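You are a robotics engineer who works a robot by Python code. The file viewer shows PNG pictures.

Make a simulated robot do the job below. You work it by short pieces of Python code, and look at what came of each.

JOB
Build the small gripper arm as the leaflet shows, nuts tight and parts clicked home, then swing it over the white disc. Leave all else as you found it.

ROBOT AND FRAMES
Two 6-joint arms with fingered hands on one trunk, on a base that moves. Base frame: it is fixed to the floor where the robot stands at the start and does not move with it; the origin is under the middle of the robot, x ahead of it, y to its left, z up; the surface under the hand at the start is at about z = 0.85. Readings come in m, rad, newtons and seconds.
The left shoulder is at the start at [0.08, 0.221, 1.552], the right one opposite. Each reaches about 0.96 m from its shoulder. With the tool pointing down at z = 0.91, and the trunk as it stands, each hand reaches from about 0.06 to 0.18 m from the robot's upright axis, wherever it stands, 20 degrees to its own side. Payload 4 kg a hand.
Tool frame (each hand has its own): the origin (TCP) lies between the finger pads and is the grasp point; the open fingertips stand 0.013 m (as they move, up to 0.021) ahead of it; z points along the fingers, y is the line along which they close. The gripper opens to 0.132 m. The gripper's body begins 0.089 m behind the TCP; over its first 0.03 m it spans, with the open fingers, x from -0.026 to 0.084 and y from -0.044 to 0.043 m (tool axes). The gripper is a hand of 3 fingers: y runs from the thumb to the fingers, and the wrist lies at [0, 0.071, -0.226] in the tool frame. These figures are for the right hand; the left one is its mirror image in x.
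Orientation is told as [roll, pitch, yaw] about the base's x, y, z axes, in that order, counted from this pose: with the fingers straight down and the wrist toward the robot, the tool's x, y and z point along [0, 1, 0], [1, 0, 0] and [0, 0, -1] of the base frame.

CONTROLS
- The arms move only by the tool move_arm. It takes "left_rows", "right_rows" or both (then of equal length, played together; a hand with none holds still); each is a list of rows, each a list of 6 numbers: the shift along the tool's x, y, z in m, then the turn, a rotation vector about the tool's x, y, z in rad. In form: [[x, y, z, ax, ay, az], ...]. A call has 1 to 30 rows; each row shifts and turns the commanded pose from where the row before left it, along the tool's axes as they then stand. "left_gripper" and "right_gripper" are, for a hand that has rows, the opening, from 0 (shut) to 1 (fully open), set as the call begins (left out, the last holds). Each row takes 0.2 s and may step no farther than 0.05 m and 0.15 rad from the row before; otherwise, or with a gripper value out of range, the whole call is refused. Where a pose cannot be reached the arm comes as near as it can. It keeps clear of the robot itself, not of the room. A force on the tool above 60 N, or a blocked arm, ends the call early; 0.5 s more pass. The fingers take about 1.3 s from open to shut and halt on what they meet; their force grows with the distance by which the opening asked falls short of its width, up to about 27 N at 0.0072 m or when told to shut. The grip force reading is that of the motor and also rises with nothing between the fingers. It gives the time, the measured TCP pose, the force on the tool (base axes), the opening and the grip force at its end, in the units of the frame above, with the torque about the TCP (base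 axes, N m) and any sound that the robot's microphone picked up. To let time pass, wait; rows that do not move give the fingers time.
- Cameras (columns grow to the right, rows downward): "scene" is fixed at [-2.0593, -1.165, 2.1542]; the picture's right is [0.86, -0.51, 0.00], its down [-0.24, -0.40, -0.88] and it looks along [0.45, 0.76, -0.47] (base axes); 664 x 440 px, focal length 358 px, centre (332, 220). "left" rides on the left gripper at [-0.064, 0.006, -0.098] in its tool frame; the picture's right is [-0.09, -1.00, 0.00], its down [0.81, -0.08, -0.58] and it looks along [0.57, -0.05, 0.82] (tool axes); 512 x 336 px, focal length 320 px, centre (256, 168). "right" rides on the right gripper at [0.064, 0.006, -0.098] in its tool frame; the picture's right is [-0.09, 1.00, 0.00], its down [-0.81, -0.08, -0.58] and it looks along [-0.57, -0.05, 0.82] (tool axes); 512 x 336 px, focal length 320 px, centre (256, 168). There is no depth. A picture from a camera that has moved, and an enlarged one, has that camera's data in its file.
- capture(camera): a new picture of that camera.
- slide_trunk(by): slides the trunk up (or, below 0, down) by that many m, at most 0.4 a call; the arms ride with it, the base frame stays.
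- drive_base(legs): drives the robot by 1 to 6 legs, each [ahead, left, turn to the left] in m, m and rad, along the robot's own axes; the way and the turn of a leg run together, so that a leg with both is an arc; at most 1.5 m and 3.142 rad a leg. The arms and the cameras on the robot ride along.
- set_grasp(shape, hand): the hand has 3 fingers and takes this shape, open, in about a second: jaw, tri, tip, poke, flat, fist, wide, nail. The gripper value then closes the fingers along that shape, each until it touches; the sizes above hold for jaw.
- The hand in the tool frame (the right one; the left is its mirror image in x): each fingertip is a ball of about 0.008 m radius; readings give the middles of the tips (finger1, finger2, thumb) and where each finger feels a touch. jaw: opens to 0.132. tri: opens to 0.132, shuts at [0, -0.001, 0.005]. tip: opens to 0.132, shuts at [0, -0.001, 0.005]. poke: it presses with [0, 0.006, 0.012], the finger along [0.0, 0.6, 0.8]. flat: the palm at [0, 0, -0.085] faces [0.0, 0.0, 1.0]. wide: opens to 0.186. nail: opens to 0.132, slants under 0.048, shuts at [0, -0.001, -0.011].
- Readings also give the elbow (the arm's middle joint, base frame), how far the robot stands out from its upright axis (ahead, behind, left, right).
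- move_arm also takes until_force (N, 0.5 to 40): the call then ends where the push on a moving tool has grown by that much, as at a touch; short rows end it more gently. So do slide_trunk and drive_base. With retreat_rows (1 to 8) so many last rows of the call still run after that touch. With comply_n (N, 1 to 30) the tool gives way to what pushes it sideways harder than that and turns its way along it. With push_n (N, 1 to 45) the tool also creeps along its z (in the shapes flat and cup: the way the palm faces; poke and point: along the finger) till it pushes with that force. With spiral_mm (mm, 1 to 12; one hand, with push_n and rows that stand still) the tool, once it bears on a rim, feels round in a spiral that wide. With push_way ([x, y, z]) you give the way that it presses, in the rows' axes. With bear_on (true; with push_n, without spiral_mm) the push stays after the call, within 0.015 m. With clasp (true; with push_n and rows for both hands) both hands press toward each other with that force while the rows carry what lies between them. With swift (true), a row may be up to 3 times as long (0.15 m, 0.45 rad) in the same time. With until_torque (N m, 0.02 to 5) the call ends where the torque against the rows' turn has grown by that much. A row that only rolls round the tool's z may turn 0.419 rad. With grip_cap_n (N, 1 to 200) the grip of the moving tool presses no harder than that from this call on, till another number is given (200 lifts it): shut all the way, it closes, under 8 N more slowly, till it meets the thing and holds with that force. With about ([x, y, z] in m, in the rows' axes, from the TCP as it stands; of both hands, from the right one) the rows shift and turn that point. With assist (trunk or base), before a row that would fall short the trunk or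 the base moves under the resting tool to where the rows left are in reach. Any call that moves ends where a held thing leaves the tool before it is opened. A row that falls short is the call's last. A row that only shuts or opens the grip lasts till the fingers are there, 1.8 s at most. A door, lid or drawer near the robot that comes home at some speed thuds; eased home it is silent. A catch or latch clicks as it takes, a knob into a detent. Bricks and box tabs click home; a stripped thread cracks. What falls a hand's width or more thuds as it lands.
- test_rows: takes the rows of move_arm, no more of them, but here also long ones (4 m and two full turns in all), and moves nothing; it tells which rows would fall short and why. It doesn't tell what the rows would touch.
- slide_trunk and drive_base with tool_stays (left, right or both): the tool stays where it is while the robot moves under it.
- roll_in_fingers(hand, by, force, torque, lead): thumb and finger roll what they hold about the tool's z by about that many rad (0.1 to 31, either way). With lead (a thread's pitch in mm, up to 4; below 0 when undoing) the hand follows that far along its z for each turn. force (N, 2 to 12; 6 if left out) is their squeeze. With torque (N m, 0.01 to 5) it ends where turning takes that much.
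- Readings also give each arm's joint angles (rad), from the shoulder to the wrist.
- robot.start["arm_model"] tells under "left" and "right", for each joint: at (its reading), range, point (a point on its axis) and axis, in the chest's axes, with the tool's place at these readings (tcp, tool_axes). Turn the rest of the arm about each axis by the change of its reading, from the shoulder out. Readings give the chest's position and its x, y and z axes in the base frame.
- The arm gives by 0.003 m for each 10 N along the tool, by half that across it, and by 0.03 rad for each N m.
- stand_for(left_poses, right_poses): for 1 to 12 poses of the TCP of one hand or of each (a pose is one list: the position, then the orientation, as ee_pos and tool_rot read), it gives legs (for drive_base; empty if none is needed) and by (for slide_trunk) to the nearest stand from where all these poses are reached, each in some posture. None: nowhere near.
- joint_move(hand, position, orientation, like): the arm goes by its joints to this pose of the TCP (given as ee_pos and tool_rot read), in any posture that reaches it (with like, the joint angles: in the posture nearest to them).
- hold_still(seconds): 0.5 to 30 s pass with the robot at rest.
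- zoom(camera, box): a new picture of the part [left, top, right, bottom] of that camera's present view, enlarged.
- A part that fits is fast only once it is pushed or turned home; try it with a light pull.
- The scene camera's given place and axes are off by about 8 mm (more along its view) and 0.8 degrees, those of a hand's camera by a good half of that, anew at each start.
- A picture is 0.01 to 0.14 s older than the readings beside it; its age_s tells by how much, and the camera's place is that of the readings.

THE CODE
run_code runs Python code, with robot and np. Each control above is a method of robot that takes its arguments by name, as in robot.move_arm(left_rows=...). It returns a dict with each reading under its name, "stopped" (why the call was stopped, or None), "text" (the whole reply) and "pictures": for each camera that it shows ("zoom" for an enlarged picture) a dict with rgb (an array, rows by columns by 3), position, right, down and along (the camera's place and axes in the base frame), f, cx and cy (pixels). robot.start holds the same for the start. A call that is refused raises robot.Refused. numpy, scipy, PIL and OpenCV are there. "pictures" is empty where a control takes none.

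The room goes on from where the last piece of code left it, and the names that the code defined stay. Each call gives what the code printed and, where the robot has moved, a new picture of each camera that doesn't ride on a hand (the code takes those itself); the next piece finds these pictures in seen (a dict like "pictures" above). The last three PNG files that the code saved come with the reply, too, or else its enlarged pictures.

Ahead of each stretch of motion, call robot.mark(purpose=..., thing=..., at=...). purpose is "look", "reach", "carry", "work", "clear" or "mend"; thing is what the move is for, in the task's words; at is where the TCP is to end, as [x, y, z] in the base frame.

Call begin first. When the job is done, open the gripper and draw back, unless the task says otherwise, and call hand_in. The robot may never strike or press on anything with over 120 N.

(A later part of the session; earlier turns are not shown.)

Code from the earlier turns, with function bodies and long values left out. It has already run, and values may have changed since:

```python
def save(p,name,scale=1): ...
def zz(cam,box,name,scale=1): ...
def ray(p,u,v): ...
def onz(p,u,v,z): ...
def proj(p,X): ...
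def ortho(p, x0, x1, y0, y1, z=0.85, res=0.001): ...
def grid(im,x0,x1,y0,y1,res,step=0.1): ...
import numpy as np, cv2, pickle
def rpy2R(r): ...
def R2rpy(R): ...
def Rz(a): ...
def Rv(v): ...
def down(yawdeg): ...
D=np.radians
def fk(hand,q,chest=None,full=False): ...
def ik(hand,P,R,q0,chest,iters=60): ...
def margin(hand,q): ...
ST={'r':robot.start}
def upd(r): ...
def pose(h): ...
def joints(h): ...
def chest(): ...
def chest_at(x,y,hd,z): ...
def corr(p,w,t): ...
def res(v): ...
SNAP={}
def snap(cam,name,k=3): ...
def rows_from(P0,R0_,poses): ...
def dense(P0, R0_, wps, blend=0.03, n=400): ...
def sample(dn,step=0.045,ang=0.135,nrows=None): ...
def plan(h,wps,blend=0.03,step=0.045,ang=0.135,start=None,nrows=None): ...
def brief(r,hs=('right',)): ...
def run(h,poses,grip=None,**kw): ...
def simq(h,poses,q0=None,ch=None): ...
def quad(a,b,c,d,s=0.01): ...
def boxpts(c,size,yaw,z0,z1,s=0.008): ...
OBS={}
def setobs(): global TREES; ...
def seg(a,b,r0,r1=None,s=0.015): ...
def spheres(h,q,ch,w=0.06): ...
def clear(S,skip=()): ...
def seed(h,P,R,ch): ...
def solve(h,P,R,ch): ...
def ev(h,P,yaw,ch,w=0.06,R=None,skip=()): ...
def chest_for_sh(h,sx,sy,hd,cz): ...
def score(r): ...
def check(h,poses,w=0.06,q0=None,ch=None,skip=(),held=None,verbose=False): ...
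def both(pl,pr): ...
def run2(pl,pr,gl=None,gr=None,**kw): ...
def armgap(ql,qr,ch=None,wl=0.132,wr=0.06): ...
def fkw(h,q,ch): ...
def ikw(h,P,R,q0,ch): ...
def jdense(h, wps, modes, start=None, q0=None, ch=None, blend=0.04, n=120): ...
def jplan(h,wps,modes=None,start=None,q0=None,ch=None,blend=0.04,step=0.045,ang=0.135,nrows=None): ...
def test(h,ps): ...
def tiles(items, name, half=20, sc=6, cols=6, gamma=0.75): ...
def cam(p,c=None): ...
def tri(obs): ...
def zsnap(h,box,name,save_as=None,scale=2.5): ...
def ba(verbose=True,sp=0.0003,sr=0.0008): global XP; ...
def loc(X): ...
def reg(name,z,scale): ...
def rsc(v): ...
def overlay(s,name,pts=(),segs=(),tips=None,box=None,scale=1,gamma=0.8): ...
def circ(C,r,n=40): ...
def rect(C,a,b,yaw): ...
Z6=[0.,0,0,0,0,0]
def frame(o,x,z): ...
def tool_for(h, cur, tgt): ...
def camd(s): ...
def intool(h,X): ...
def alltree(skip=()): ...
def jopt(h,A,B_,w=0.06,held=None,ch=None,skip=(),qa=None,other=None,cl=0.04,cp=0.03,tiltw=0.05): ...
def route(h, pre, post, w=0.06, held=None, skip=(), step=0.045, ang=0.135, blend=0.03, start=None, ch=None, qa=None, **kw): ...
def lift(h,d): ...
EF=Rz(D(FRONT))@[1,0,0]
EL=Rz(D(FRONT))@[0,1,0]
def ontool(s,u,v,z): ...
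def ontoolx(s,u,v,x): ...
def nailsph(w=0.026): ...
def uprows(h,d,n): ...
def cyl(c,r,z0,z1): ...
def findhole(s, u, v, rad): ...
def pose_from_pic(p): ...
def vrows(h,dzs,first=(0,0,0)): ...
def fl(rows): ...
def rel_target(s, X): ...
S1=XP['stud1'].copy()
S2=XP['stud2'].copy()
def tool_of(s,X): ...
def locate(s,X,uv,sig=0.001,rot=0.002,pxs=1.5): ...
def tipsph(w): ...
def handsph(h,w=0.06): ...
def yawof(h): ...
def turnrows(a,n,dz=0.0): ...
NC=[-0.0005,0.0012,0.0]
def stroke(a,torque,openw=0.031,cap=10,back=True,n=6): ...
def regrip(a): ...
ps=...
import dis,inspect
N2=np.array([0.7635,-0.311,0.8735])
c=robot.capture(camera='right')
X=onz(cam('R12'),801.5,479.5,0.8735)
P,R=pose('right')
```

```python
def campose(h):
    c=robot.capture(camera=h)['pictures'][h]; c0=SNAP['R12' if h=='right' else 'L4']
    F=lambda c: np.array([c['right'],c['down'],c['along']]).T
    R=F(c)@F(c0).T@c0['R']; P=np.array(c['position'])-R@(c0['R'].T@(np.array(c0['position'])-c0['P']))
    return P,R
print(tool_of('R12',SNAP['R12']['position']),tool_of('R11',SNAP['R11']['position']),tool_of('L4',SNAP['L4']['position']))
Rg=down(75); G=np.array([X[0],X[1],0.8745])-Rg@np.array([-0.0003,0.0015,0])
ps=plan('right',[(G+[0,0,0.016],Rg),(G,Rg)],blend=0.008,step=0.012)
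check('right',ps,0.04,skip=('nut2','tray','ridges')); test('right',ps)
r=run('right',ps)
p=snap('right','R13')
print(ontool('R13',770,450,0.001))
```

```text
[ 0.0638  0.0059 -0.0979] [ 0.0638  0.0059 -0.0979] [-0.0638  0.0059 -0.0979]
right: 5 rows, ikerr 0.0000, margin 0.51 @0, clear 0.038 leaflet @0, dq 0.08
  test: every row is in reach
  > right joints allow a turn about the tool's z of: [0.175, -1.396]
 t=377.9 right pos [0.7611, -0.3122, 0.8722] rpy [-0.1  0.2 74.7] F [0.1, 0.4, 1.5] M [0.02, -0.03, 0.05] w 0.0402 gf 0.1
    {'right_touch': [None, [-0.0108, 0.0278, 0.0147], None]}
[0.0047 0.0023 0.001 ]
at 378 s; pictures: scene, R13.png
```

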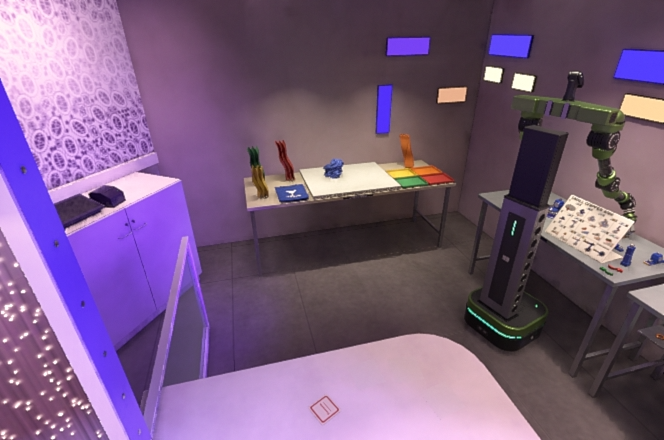

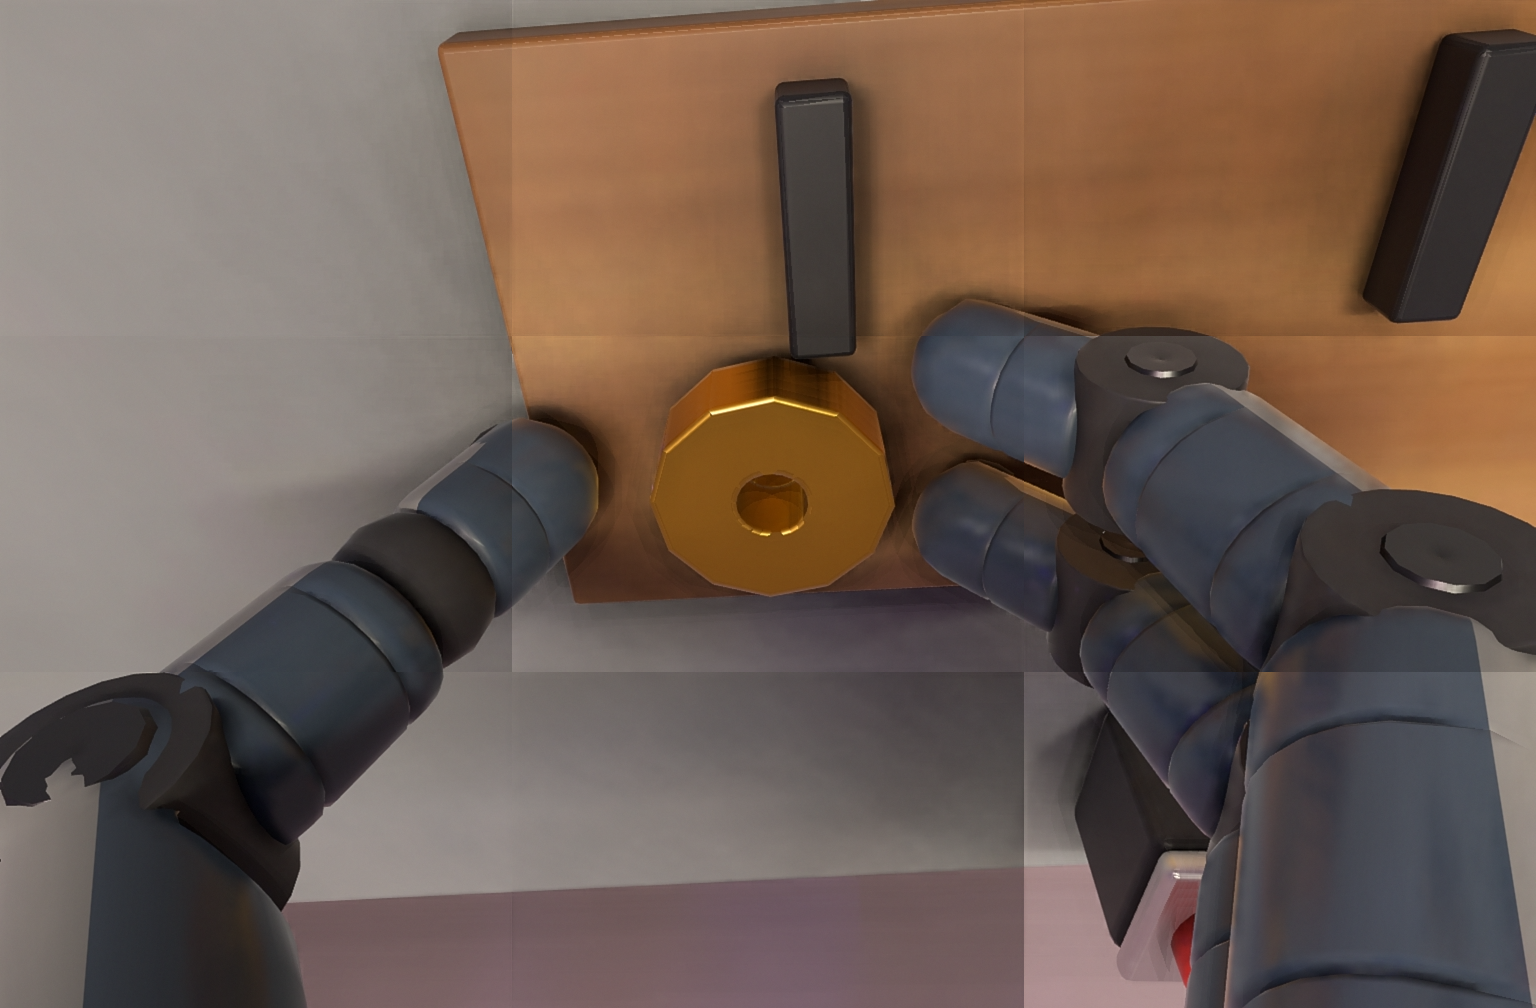

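```python
t=ontool('R13',772,502.5,-0.0008); print(t)
d=[float(t[0]+0.0005),float(t[1]-0.0015),-0.0018]
r=brief(robot.move_arm(right_rows=[d+[0,0,0],Z6,Z6],right_gripper=0.0,grip_cap_n=14))
p=snap('right','R14')
print(r['right_fingertips'])
```

```text
[-0.0018  0.0019 -0.0008]
  > right joints allow a turn about the tool's z of: [0.175, -1.396]
 t=379.1 right pos [0.7614, -0.3117, 0.875] rpy [ 0.   0.2 74.7] F [1.1, 0.9, -1.1] M [0.0, 0.0, 0.04] w 0.0221 gf 14.3
    {'right_mean force': [0.27, -0.01, 0.47], 'right_touch': [[0.0087, 0.0137, 0.0045], [-0.0092, 0.0147, 0.0049], [-0.001, -0.0123, 0.0041]]}
[[0.0114, 0.0177, 0.0048], [-0.0118, 0.0195, 0.0056], [-0.0008, -0.0188, 0.0035]]
at 379 s; pictures: scene, R14.png
```

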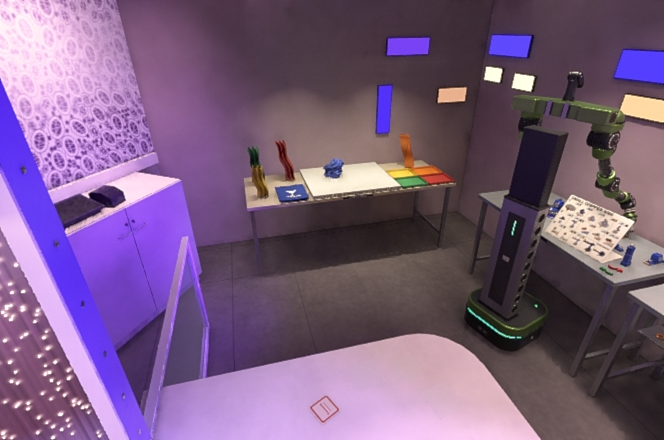

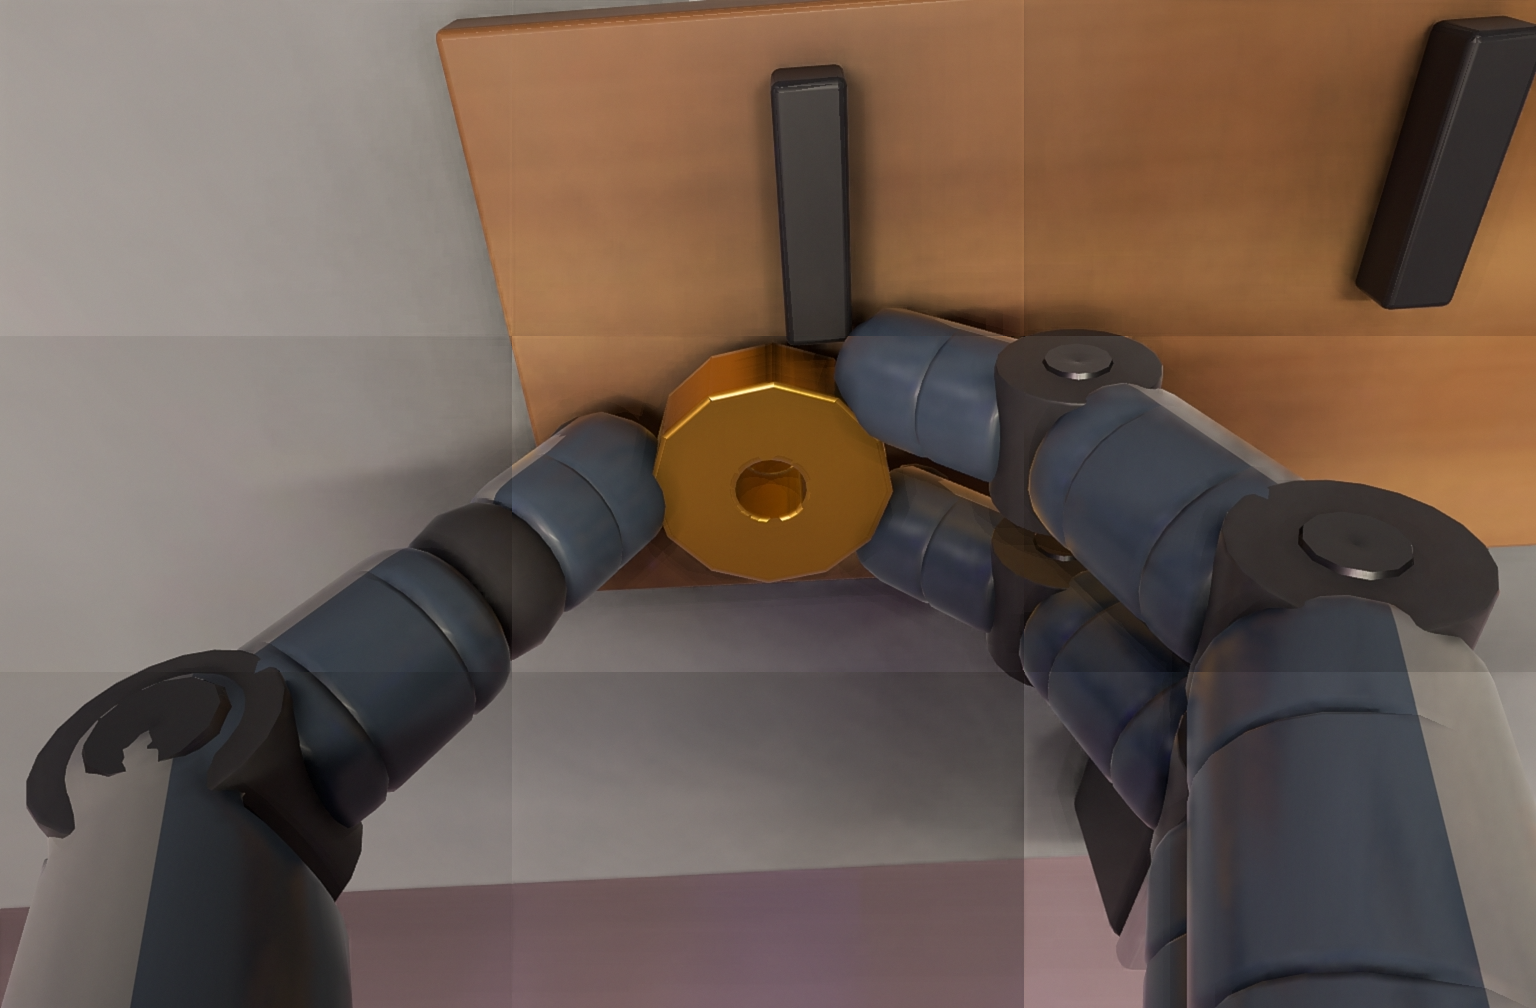

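```python
OBS.pop('nut2',None); setobs()
nt=ontool('R14',770.5,488.5,0.0005); print(nt)
print(S1,S2,EF,EL)
for yw in range(30,150,10):
    m,c,q=ev('right',[S2[0],S2[1],0.921],yw,chest(),0.031,skip=('tt',))
    print(yw,round(m,2),round(c[0],4),c[1],np.round(q,2))
held=np.array([[0,0.0015,0.008,0.016]])
H2=np.array([S2[0],S2[1],0.955])
ps=route('right',[lift('right',0.03)],[(H2+0.012*EL-0.035*EF+[0,0,0.012],down(105)),(H2,down(109))],w=0.023,held=held)
q=check('right',ps,0.023,skip=('tray','ridges','tt'),held=held); test('right',ps)
print(armgap(joints('left'),q)); print(np.array([p[0] for p in ps]))
```

```text
[-0.0006  0.0019  0.0005]
[0.7515 0.0971 0.918 ] [0.6358 0.1297 0.918 ] [0.2714 0.9625 0.    ] [-0.9625  0.2714  0.    ]
30 0.12 -0.0102 shoulder [-0.71  0.65  0.    0.55  0.12 -1.89  0.18]
40 0.12 -0.0058 shoulder [-0.73  0.66  0.    0.53  0.02 -1.89  0.03]
50 0.12 -0.0006 shoulder [-0.75  0.66  0.    0.54 -0.08 -1.89 -0.12]
60 0.12 0.0054 shoulder [-0.77  0.64  0.    0.57 -0.18 -1.88 -0.27]
70 0.13 0.0118 shoulder [-0.79  0.61  0.    0.62 -0.28 -1.87 -0.42]
80 0.16 0.0182 shoulder [-0.81  0.58  0.    0.68 -0.38 -1.85 -0.58]
90 0.19 0.0165 shoulder [-0.83  0.54  0.    0.74 -0.46 -1.81 -0.73]
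100 0.24 0.0106 shoulder [-0.84  0.5   0.    0.81 -0.54 -1.77 -0.88]
110 0.3 0.0048 shoulder [-0.86  0.46  0.    0.88 -0.6  -1.7  -1.03]
120 0.38 -0.0007 shoulder [-0.87  0.41  0.    0.95 -0.65 -1.63 -1.18]
130 0.46 -0.0053 shoulder [-0.87  0.37  0.    1.02 -0.68 -1.55 -1.32]
140 0.55 -0.0091 shoulder [-0.88  0.33  0.    1.08 -0.7  -1.45 -1.46]
right: 14 rows, ikerr 0.0000, margin 0.12 @11, clear 0.013 shoulder @13, dq 0.19
  test: every row is in reach
0.05075141528324077
[[ 0.7619 -0.3084  0.8995]
 [ 0.7639 -0.2848  0.9336]
 [ 0.7624 -0.2519  0.9594]
 [ 0.756  -0.2158  0.9795]
 [ 0.7452 -0.1781  0.9941]
 [ 0.7307 -0.1401  1.0038]
 [ 0.7135 -0.1022  1.0087]
 [ 0.6947 -0.0648  1.0091]
 [ 0.6755 -0.0278  1.005 ]
 [ 0.6569  0.0088  0.9966]
 [ 0.6394  0.045   0.9851]
 [ 0.6239  0.0817  0.9724]
 [ 0.6257  0.1149  0.9608]
 [ 0.6358  0.1297  0.955 ]]
at 379 s; pictures: scene
```

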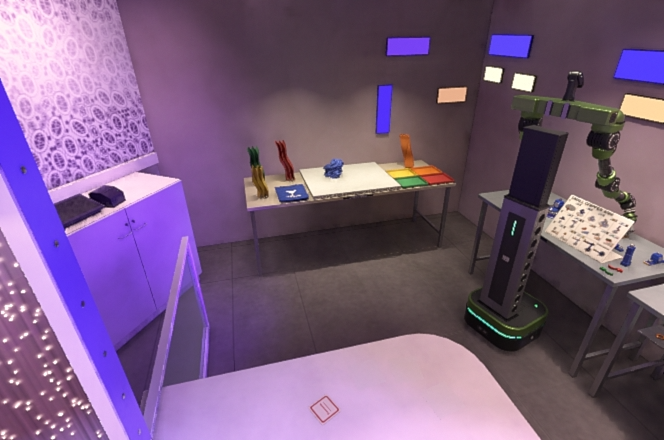

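```python
robot.mark(purpose='carry',thing='second brass nut',at=[float(S2[0]),float(S2[1]),0.9245])
r=run('right',ps)
p=snap('right','R15')
overlay('R15','a.png',pts=[S2],segs=[circ(S2,0.004),circ([S2[0],S2[1],0.904],0.012)])
snap('left','L5');
```

```text
> right joints allow a turn about the tool's z of: [0.698, -1.745]
 t=382.6 right pos [0.6358, 0.1279, 0.9558] rpy [ -0.1   0.2 109.5] F [0.2, -0.8, -0.4] M [-0.03, 0.02, -0.01] w 0.0211 gf 10.2
    {'right_touch': [[0.0076, 0.0128, 0.0042], [-0.0086, 0.0145, 0.005], [-0.001, -0.013, 0.0042]]}
at 383 s; pictures: scene, R15.png, a.png, L5.png
```

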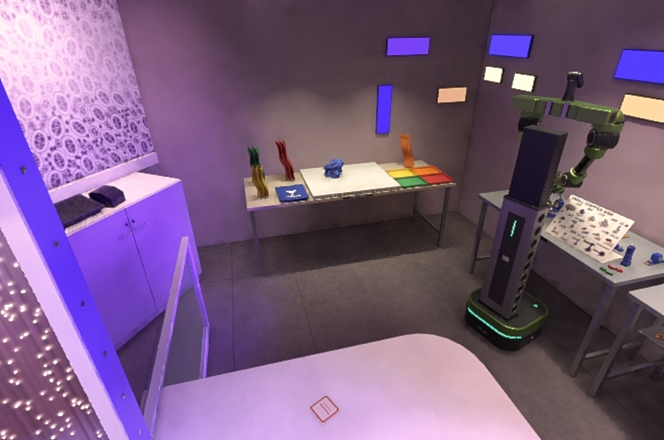

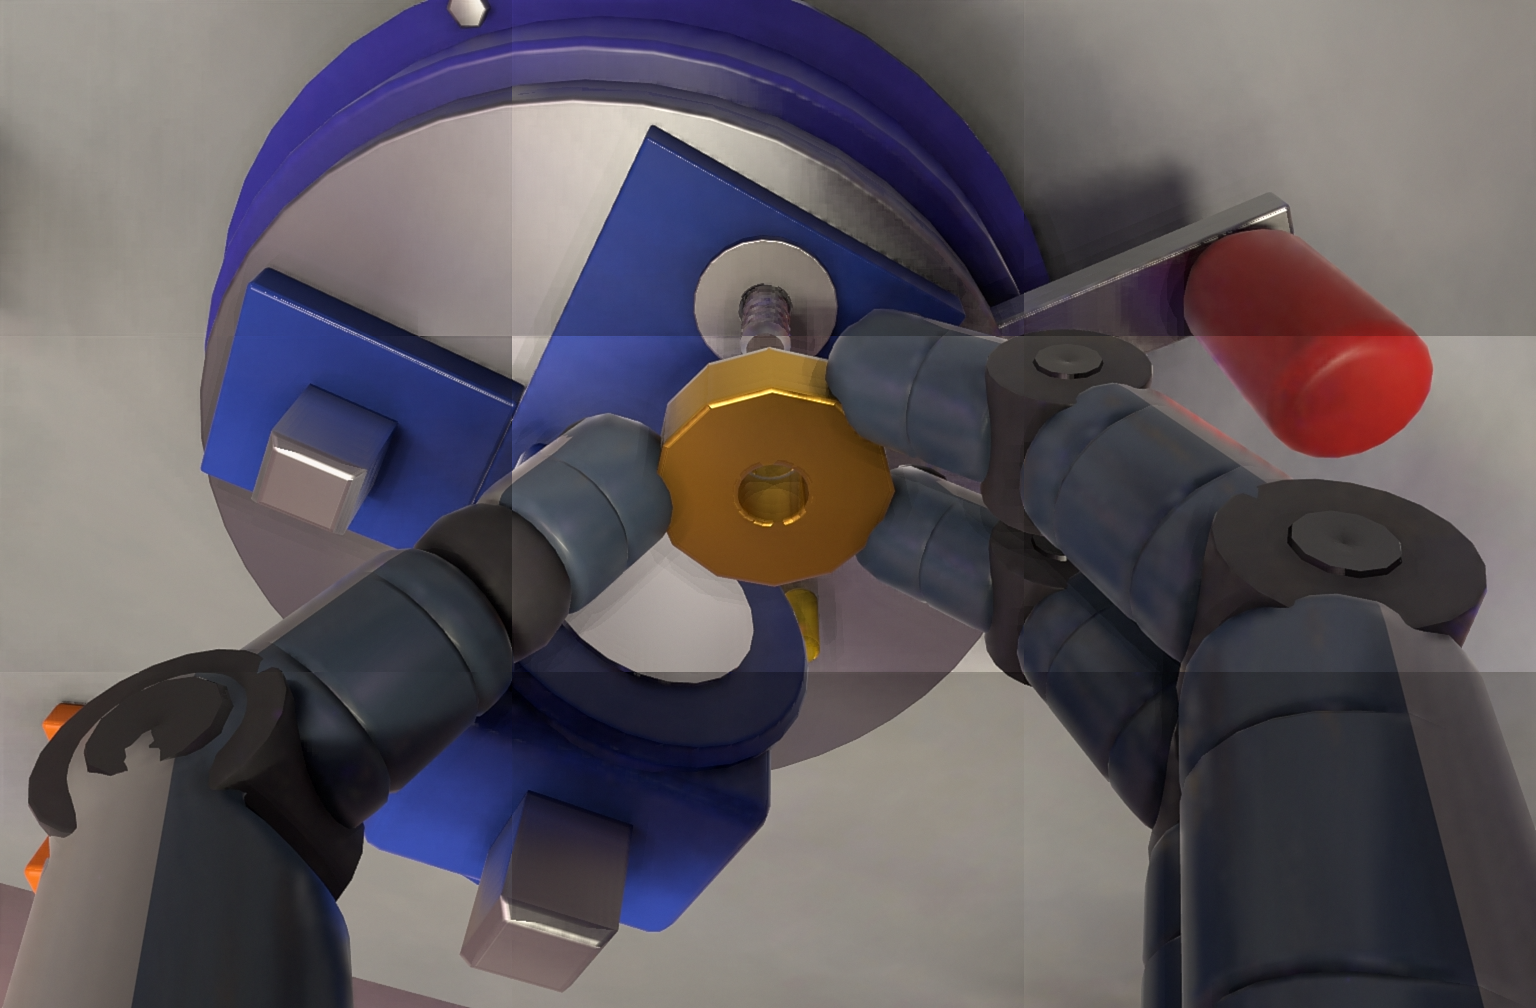

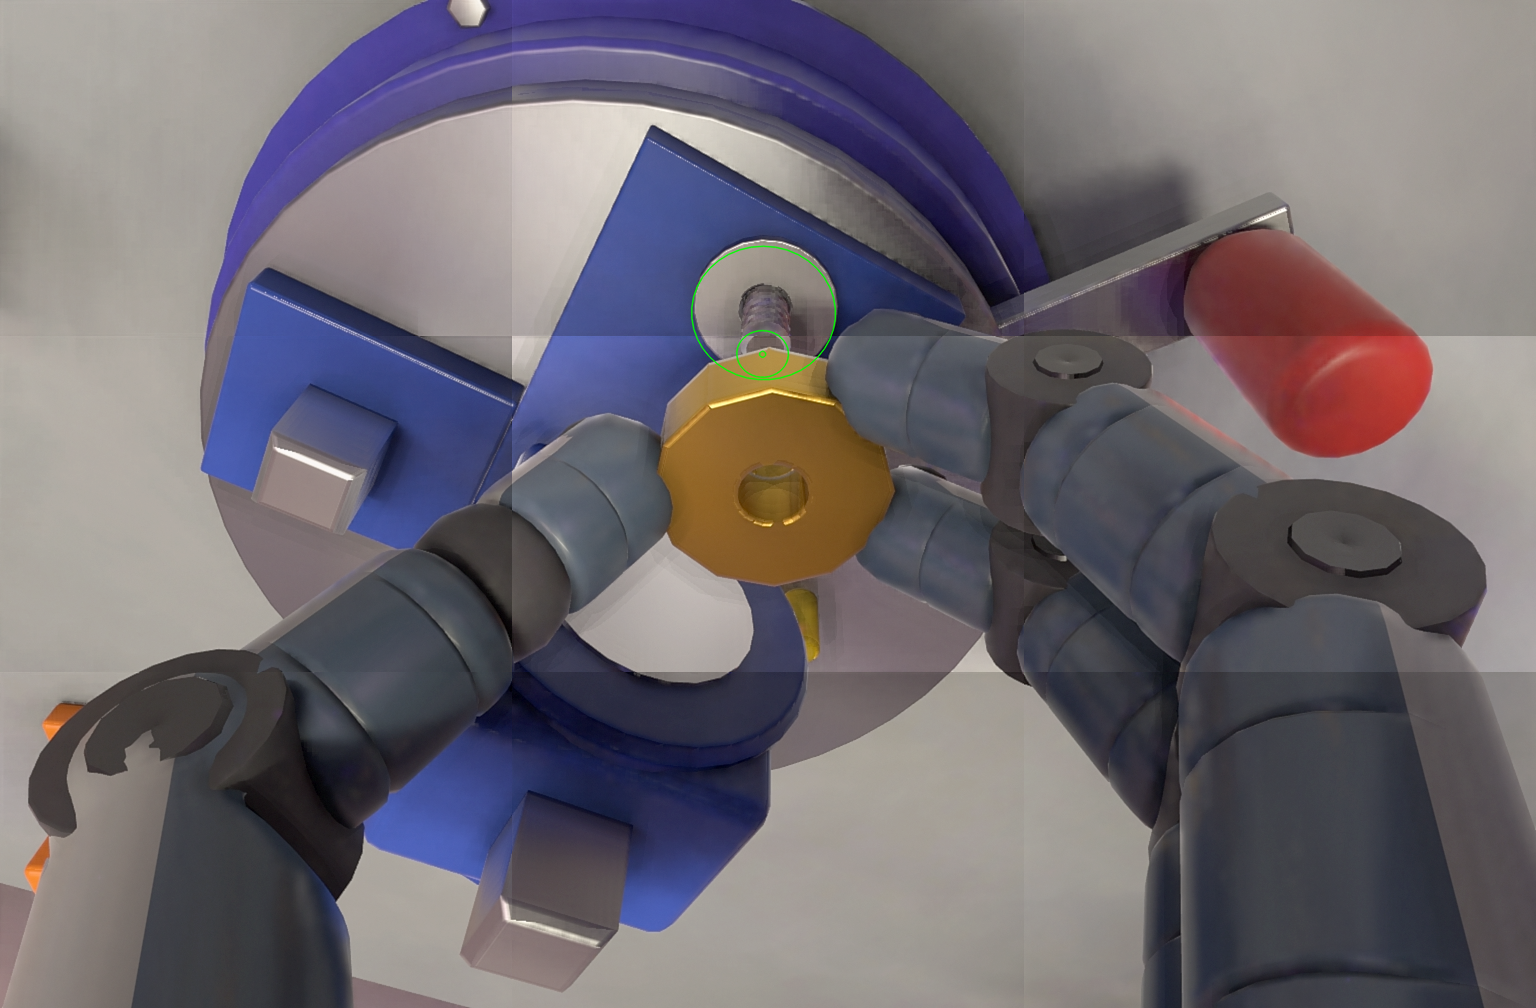

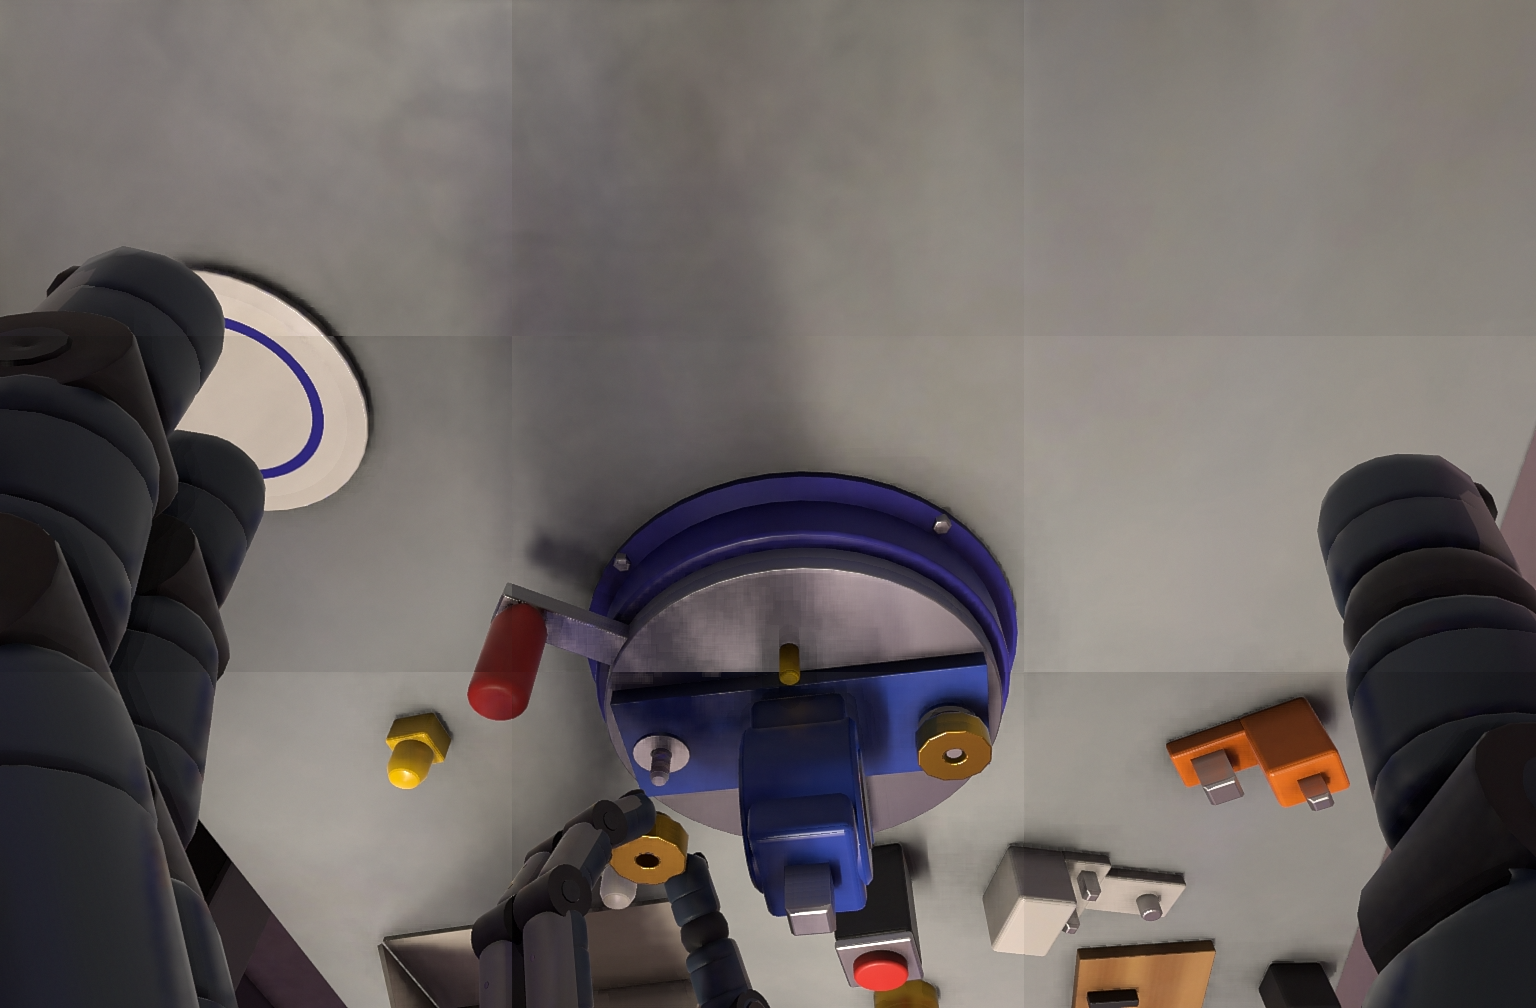

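```python
nt=ontool('R15',773.5,493,0.0006); print('nut in tool',nt)
W=onz(cam('R15'),765.5,306,0.904); St=onz(cam('R15'),765.5,350.5,0.918); print(W,St,S2)
tg=(W+St)/2
P,R=pose('right'); nb=P+R@(nt+[0,0,0.012]); print('nut bottom',nb,'delta',tg[:2]-nb[:2])
dl=np.r_[tg[:2]-nb[:2],0]
rows=fl(vrows('right',[0.008,0.008,0.005,0.004,0.003,0.002,0.002,0.002,0.002],first=R.T@dl)) 
print(np.array(rows))
```

```text
nut in tool [-0.0014  0.0022  0.0006]
[0.634  0.1296 0.904 ] [0.6351 0.13   0.918 ] [0.6358 0.1297 0.918 ]
nut bottom [0.6364 0.1304 0.9432] delta [-0.0019 -0.0006]
[[0.002  0.0001 0.008  0.     0.     0.    ]
 [0.     0.     0.008  0.     0.     0.    ]
 [0.     0.     0.005  0.     0.     0.    ]
 [0.     0.     0.004  0.     0.     0.    ]
 [0.     0.     0.003  0.     0.     0.    ]
 [0.     0.     0.002  0.     0.     0.    ]
 [0.     0.     0.002  0.     0.     0.    ]
 [0.     0.     0.002  0.     0.     0.    ]
 [0.     0.     0.002  0.     0.     0.    ]]
at 383 s; pictures: none, as the robot has not moved
```

```python
rows[0][0]=0.0016
r=brief(robot.move_arm(right_rows=rows,until_force=4))
zsnap('right',[170,70,350,220],'t0','a.png',2);
```

```text
STOPPED: stopped in row 8 (right hand): the force on the tool changed by as much as was asked; the commanded pose now lies on the row's line, as far along as the tool got
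  > right joints allow a turn about the tool's z of: [4.189, -1.745]
  > stopped in row 8 (right hand): the force on the tool changed by as much as was asked; the commanded pose now lies on the row's line, as far along as the tool got
 t=385.0 right pos [0.6347, 0.1283, 0.9235] rpy [ -0.2   0.1 109.5] F [0.6, -2.2, 0.5] M [0.01, -0.01, -0.02] w 0.0221 gf 12.4
    {'right_touch': [[0.008, 0.0121, 0.0043], [-0.0087, 0.0139, 0.0051], [-0.0008, -0.0145, 0.0042]]}
at 385 s; pictures: scene, a.png
```

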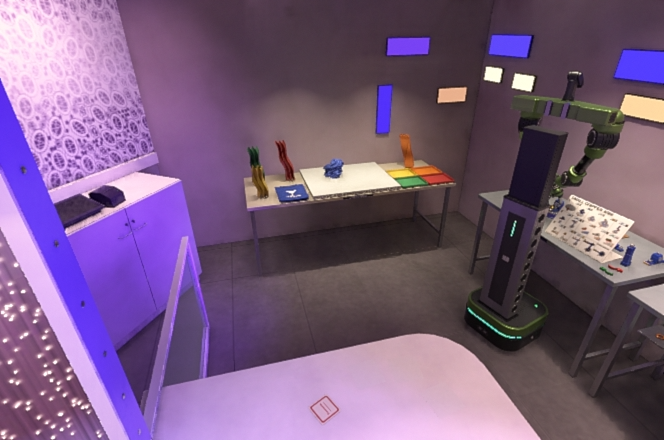

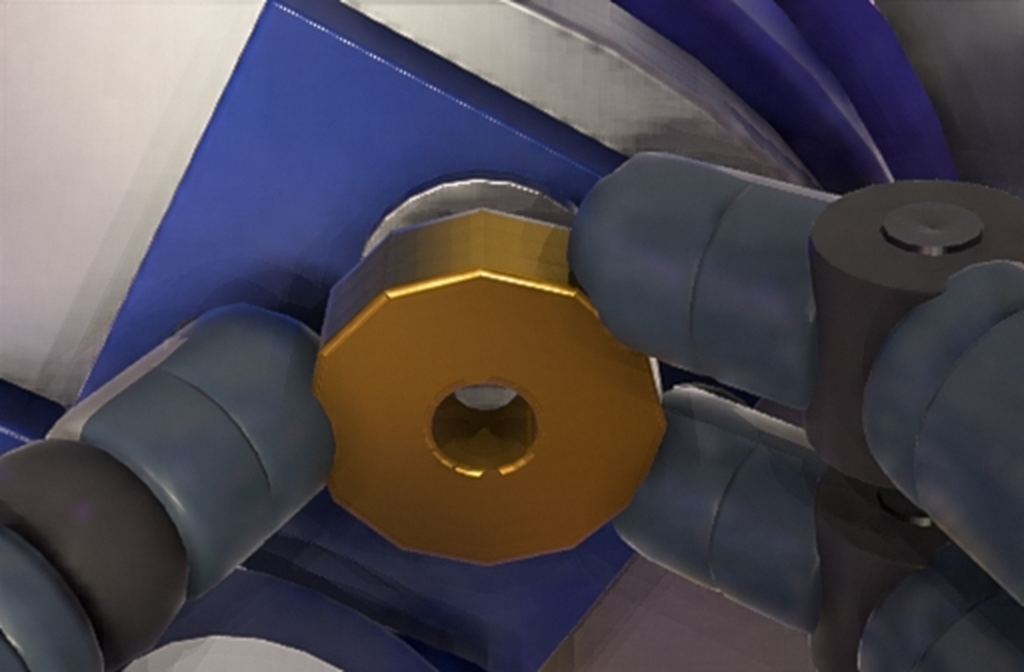

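```python
robot.mark(purpose='work',thing='second brass nut',at=[0.635,0.129,0.92])
for i in range(6):
    o=stroke(D(49),0.12)
    if i==0: print('ret',type(o),o if not isinstance(o,dict) else o['stopped'])
    if (o if not isinstance(o,dict) else o['stopped']): break
zsnap('right',[170,70,350,220],'t0','a.png',2);
```

```text
t387.0 ok   yaw 60.4 [-0.02, -0.02, 0.03] [-0.9, -3.1, -2.8] [0.6345, 0.1293, 0.9243] 0.022 10.5 []
ret <class 'dict'> None
t392.5 ok   yaw 60.2 [0.02, 0.01, 0.02] [-1.4, 1.9, 0.0] [0.633, 0.1289, 0.9242] 0.022 9.8 []
t397.7 ok   yaw 60.4 [0.0, 0.02, 0.0] [-1.7, 0.6, 0.0] [0.633, 0.1293, 0.9252] 0.0222 9.1 []
t402.5 ok   yaw 60.5 [0.01, -0.07, 0.05] [0.6, 1.6, -0.4] [0.6329, 0.1292, 0.9244] 0.0205 9.8 []
t408.1 ok   yaw 60.3 [0.03, 0.02, 0.03] [-2.5, -1.3, -0.1] [0.633, 0.1295, 0.9247] 0.0214 9.9 []
t413.0 ok   yaw 60.3 [0.01, 0.03, 0.03] [-0.3, 2.1, 0.3] [0.6326, 0.128, 0.924] 0.0218 9.1 []
at 416 s; pictures: scene, a.png
```

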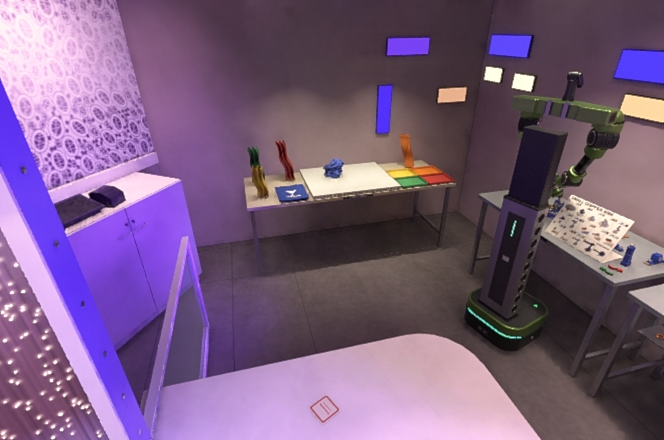

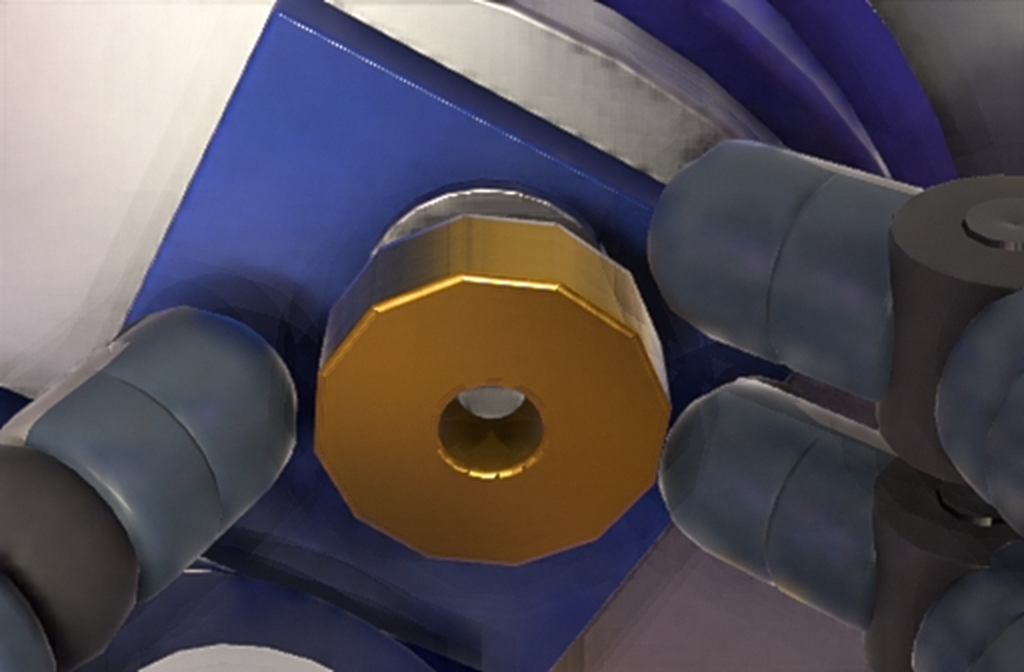

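```python
def stroke2(a,torque,shift=(0,0,0),openw=0.031,cap=10,n=6):
    r=upd(robot.move_arm(right_rows=[Z6]+fl(turnrows(a,n,0.00125*a/6.283)),right_gripper=0.0,grip_cap_n=cap,about=NC,until_torque=torque))
    print('t%.1f'%r['clock'],'STOP' if r['stopped'] else 'ok  ','yaw %.1f'%yawof('right'),r['right_moment'],r['right_ft_force'],r['right_ee_pos'],r['right_width'],[l for l in r['text'].split('\n') if 'sound' in l or 'heard' in l])
    if not r['stopped']:
        rows=fl(turnrows(-a,n,0.0))
        for k in range(3): rows[0][k]+=shift[k]
        r2=upd(robot.move_arm(right_rows=[Z6,Z6]+rows,right_gripper=openw/0.132,about=NC))
        if r2['stopped']: print('back stopped',r2['stopped']); return r2
    return r
print(np.array(turnrows(D(49),6,0.00017)))
import dis
print([ (i.opname,i.argval) for i in dis.get_instructions(stroke) if i.opname.startswith(('LOAD_CONST','LOAD_FAST','BINARY_OP','LOAD_GLOBAL'))][-45:])
print(yawof('right'),pose('right')[0], ontool('t0',490,429,0.002))
```

```text
[[0.     0.     0.     0.     0.     0.1425]
 [0.     0.     0.     0.     0.     0.1425]
 [0.     0.     0.     0.     0.     0.1425]
 [0.     0.     0.     0.     0.     0.1425]
 [0.     0.     0.     0.     0.     0.1425]
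 [0.     0.     0.     0.     0.     0.1425]]
[('LOAD_CONST', 'text'), ('LOAD_CONST', '\n'), ('LOAD_FAST_AND_CLEAR', 'ln'), ('LOAD_CONST', ('clock', 'left_', 'right_', 'trunk travel', 'robot x', 'stands out', 'chest ', 'right joints', 'stopped')), ('LOAD_FAST', 'ln'), ('LOAD_GLOBAL', 'print'), ('LOAD_CONST', 't%.1f'), ('LOAD_FAST', 'r'), ('LOAD_CONST', 'clock'), ('BINARY_OP', 6), ('LOAD_FAST', 'r'), ('LOAD_CONST', 'stopped'), ('LOAD_CONST', 'STOP'), ('LOAD_CONST', 'ok  '), ('LOAD_CONST', 'yaw %.1f'), ('LOAD_FAST', 'y1'), ('BINARY_OP', 6), ('LOAD_FAST', 'out'), ('LOAD_CONST', 2), ('LOAD_CONST', None), ('LOAD_FAST', 'extra'), ('LOAD_FAST', 'back'), ('LOAD_FAST', 'r'), ('LOAD_CONST', 'stopped'), ('LOAD_GLOBAL', 'robot'), ('LOAD_GLOBAL', 'Z6'), ('LOAD_GLOBAL', 'turnrows'), ('LOAD_FAST', 'a'), ('LOAD_FAST', 'n'), ('BINARY_OP', 0), ('LOAD_FAST', 'openw'), ('LOAD_CONST', 0.132), ('BINARY_OP', 11), ('LOAD_GLOBAL', 'NC'), ('LOAD_CONST', ('right_rows', 'right_gripper', 'about')), ('LOAD_GLOBAL', 'upd'), ('LOAD_FAST', 'r2'), ('LOAD_FAST', 'r2'), ('LOAD_CONST', 'stopped'), ('LOAD_GLOBAL', 'print'), ('LOAD_CONST', 'back stopped'), ('LOAD_FAST', 'r2'), ('LOAD_CONST', 'stopped'), ('LOAD_FAST', 'r2'), ('LOAD_FAST', 'r')]
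109.43493886998725 [0.6339 0.1276 0.9238] [-0.003  0.001  0.002]
at 416 s; pictures: none, as the robot has not moved
```

```python
for i in range(20):
    o=stroke2(D(49),0.12,shift=(0,0,0))
    if o['stopped']: print(o['stopped']); break
zsnap('right',[170,70,350,220],'t0','a.png',2);
```

```text
t417.8 ok   yaw 60.4 [0.02, -0.02, 0.08] [-1.2, 2.0, -0.3] [0.6335, 0.1289, 0.9248] 0.0206 []
t423.2 ok   yaw 60.2 [-0.01, 0.02, 0.01] [-1.7, 0.6, 0.1] [0.6336, 0.1288, 0.9239] 0.0206 []
t428.8 ok   yaw 60.4 [0.01, 0.03, 0.04] [1.0, -0.4, 0.1] [0.6331, 0.1278, 0.9241] 0.0218 []
t434.3 ok   yaw 60.4 [0.03, -0.01, 0.04] [-0.7, 2.7, 0.6] [0.6339, 0.129, 0.9243] 0.0227 []
t439.3 ok   yaw 60.3 [0.01, 0.01, 0.01] [-2.1, 0.0, -0.4] [0.6334, 0.1288, 0.9241] 0.0214 []
t444.9 ok   yaw 60.6 [0.07, -0.02, 0.03] [0.0, 1.2, -0.7] [0.6323, 0.1291, 0.9244] 0.0203 []
t450.8 ok   yaw 60.2 [0.03, -0.03, 0.05] [-2.1, 0.2, -0.6] [0.6336, 0.1288, 0.9247] 0.0189 []
t456.1 ok   yaw 60.4 [0.03, -0.04, 0.02] [-1.6, 1.5, -0.5] [0.6327, 0.1289, 0.925] 0.0193 []
t461.0 ok   yaw 60.4 [0.06, 0.01, 0.02] [-2.3, 2.0, 0.1] [0.6326, 0.1284, 0.9252] 0.0208 []
t466.1 ok   yaw 60.4 [0.06, -0.03, 0.04] [1.8, 0.8, 0.4] [0.634, 0.1282, 0.925] 0.0218 []
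t471.1 ok   yaw 60.3 [0.03, 0.0, 0.08] [-3.9, -0.4, 0.8] [0.6328, 0.1296, 0.9243] 0.0197 []
t476.6 ok   yaw 60.2 [0.01, 0.0, 0.02] [-2.8, -0.2, -0.1] [0.6327, 0.1284, 0.9243] 0.0206 []
t481.6 ok   yaw 60.0 [0.04, 0.06, 0.03] [-0.6, 3.8, 0.4] [0.6334, 0.1287, 0.9247] 0.022 []
t486.9 ok   yaw 60.4 [0.03, -0.03, 0.03] [-1.3, 1.9, -0.7] [0.634, 0.1285, 0.9242] 0.0208 []
t492.5 ok   yaw 60.3 [0.0, 0.0, 0.04] [-1.2, -1.0, 1.3] [0.6329, 0.1296, 0.9239] 0.0219 []
t497.6 ok   yaw 60.2 [0.0, 0.01, 0.02] [-1.6, -2.5, 2.6] [0.6345, 0.1283, 0.9248] 0.0213 []
t503.0 ok   yaw 60.4 [0.04, -0.01, 0.02] [-0.2, 0.2, 1.1] [0.6327, 0.1293, 0.9241] 0.0224 []
t508.0 ok   yaw 60.4 [0.02, 0.02, 0.07] [-0.8, 2.3, 0.1] [0.6313, 0.1288, 0.9247] 0.0204 []
t513.0 ok   yaw 60.5 [0.08, 0.02, 0.01] [-1.1, 2.8, 0.1] [0.6323, 0.1282, 0.9235] 0.0199 []
t518.0 ok   yaw 60.4 [0.02, -0.04, 0.03] [-1.1, 2.6, -0.1] [0.6335, 0.129, 0.9244] 0.0214 []
at 521 s; pictures: scene, a.png
```

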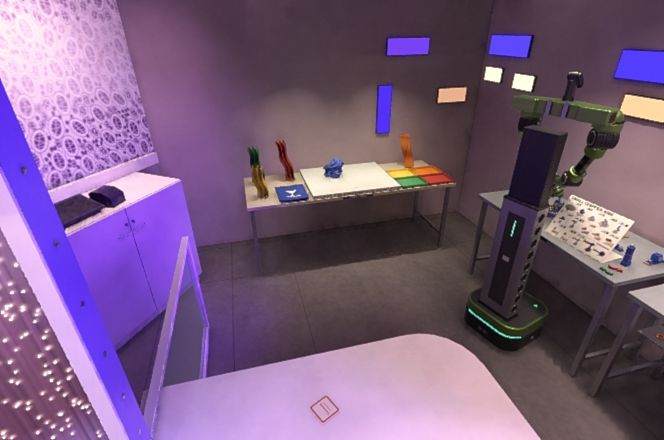

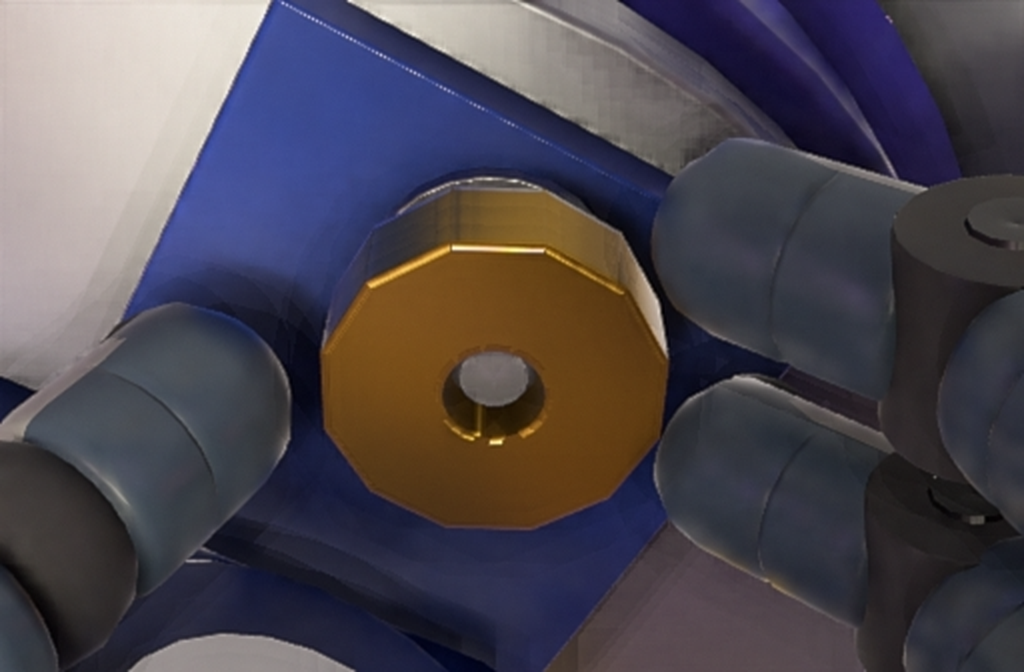

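```python
def stroke2(a,torque,pre=(0,0,0),openw=0.031,cap=10,n=6):
    r=upd(robot.move_arm(right_rows=[list(pre)+[0,0,0]]+fl(turnrows(a,n,0.0)),right_gripper=0.0,grip_cap_n=cap,about=NC,until_torque=torque))
    print('t%.1f'%r['clock'],'STOP' if r['stopped'] else 'ok  ','yaw %.1f'%yawof('right'),r['right_moment'],r['right_ft_force'],r['right_ee_pos'],r['right_width'],[l for l in r['text'].split('\n') if 'sound' in l or 'heard' in l])
    if not r['stopped']:
        r2=upd(robot.move_arm(right_rows=[Z6]+fl(turnrows(-a,n,0.0)),right_gripper=openw/0.132,about=NC))
        if r2['stopped']: print('back stopped',r2['stopped']); return r2
    return r
for i in range(10):
    o=stroke2(D(49),0.12,pre=(-0.0005,0,0.003) if i==0 else (0,0,0))
    if o['stopped']: print(o['stopped']); break
zsnap('right',[170,70,350,220],'t0','a.png',2);
```

```text
t522.8 ok   yaw 60.3 [0.03, 0.0, 0.04] [-0.1, -1.5, 0.6] [0.6336, 0.1288, 0.921] 0.0193 []
t528.0 ok   yaw 60.5 [0.01, 0.06, 0.02] [-0.5, -1.2, 0.3] [0.6337, 0.1292, 0.9211] 0.0191 []
t533.0 ok   yaw 60.3 [-0.01, -0.05, 0.05] [-0.9, 1.2, 0.0] [0.6338, 0.1281, 0.9216] 0.0201 []
t537.9 ok   yaw 60.4 [0.0, -0.01, 0.05] [-2.3, 0.2, -0.7] [0.633, 0.1271, 0.9202] 0.0211 []
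t544.0 ok   yaw 60.3 [0.0, -0.01, 0.05] [0.1, -2.4, 0.6] [0.6332, 0.1285, 0.9204] 0.0204 []
t549.2 ok   yaw 60.3 [-0.01, -0.01, 0.02] [-0.7, -2.5, 1.4] [0.634, 0.1296, 0.9231] 0.0206 []
t554.3 ok   yaw 60.4 [0.01, -0.01, 0.03] [-0.8, 1.0, 0.1] [0.6342, 0.1296, 0.9215] 0.021 []
t559.1 STOP yaw 82.6 [0.06, 0.0, 0.05] [0.2, -0.1, -0.4] [0.6346, 0.1278, 0.9208] 0.0223 []
stopped in row 5 (right hand): the torque grew by the amount asked; the commanded pose is now the measured one
at 559 s; pictures: scene, a.png
```

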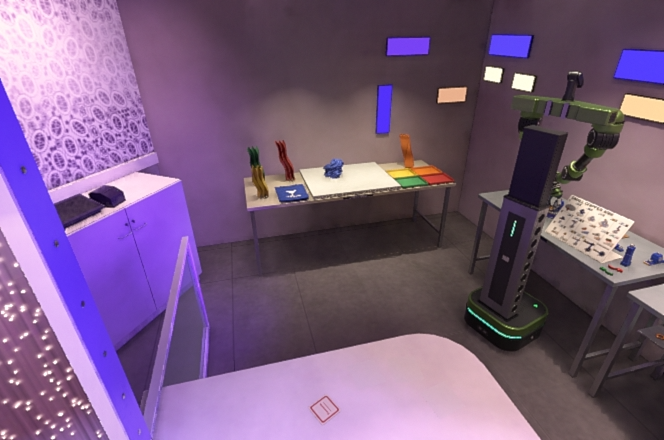

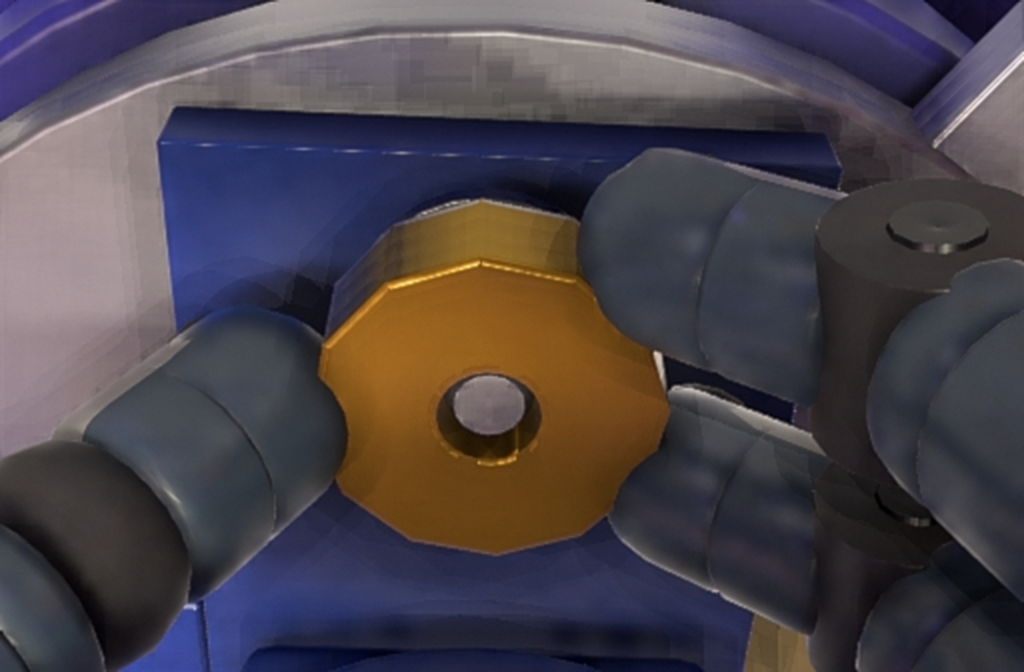

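```python
def tight(a,n,tq):
    r=upd(robot.move_arm(right_rows=[Z6]+fl(turnrows(a,n,0.0))+[Z6,Z6],right_gripper=0.0,grip_cap_n=200,about=NC,until_torque=tq))
    brief(r); return r
r=tight(D(22),8,0.55)
zsnap('right',[170,70,350,220],'t0','a.png',2);
```

```text
> right joints allow a turn about the tool's z of: [3.316, -2.618]
 t=561.4 right pos [0.6353, 0.1291, 0.9208] rpy [ 0.   0.2 61.4] F [-1.8, -2.0, 0.3] M [0.02, 0.0, 0.33] w 0.0221 gf 26.5
    {'right_mean force': [-1.58, -2.6, -0.17], 'right_touch': [[0.0075, 0.0134, 0.0045], [-0.008, 0.0123, 0.0034], [0.0016, -0.0111, 0.0033]]}
at 561 s; pictures: scene, a.png
```

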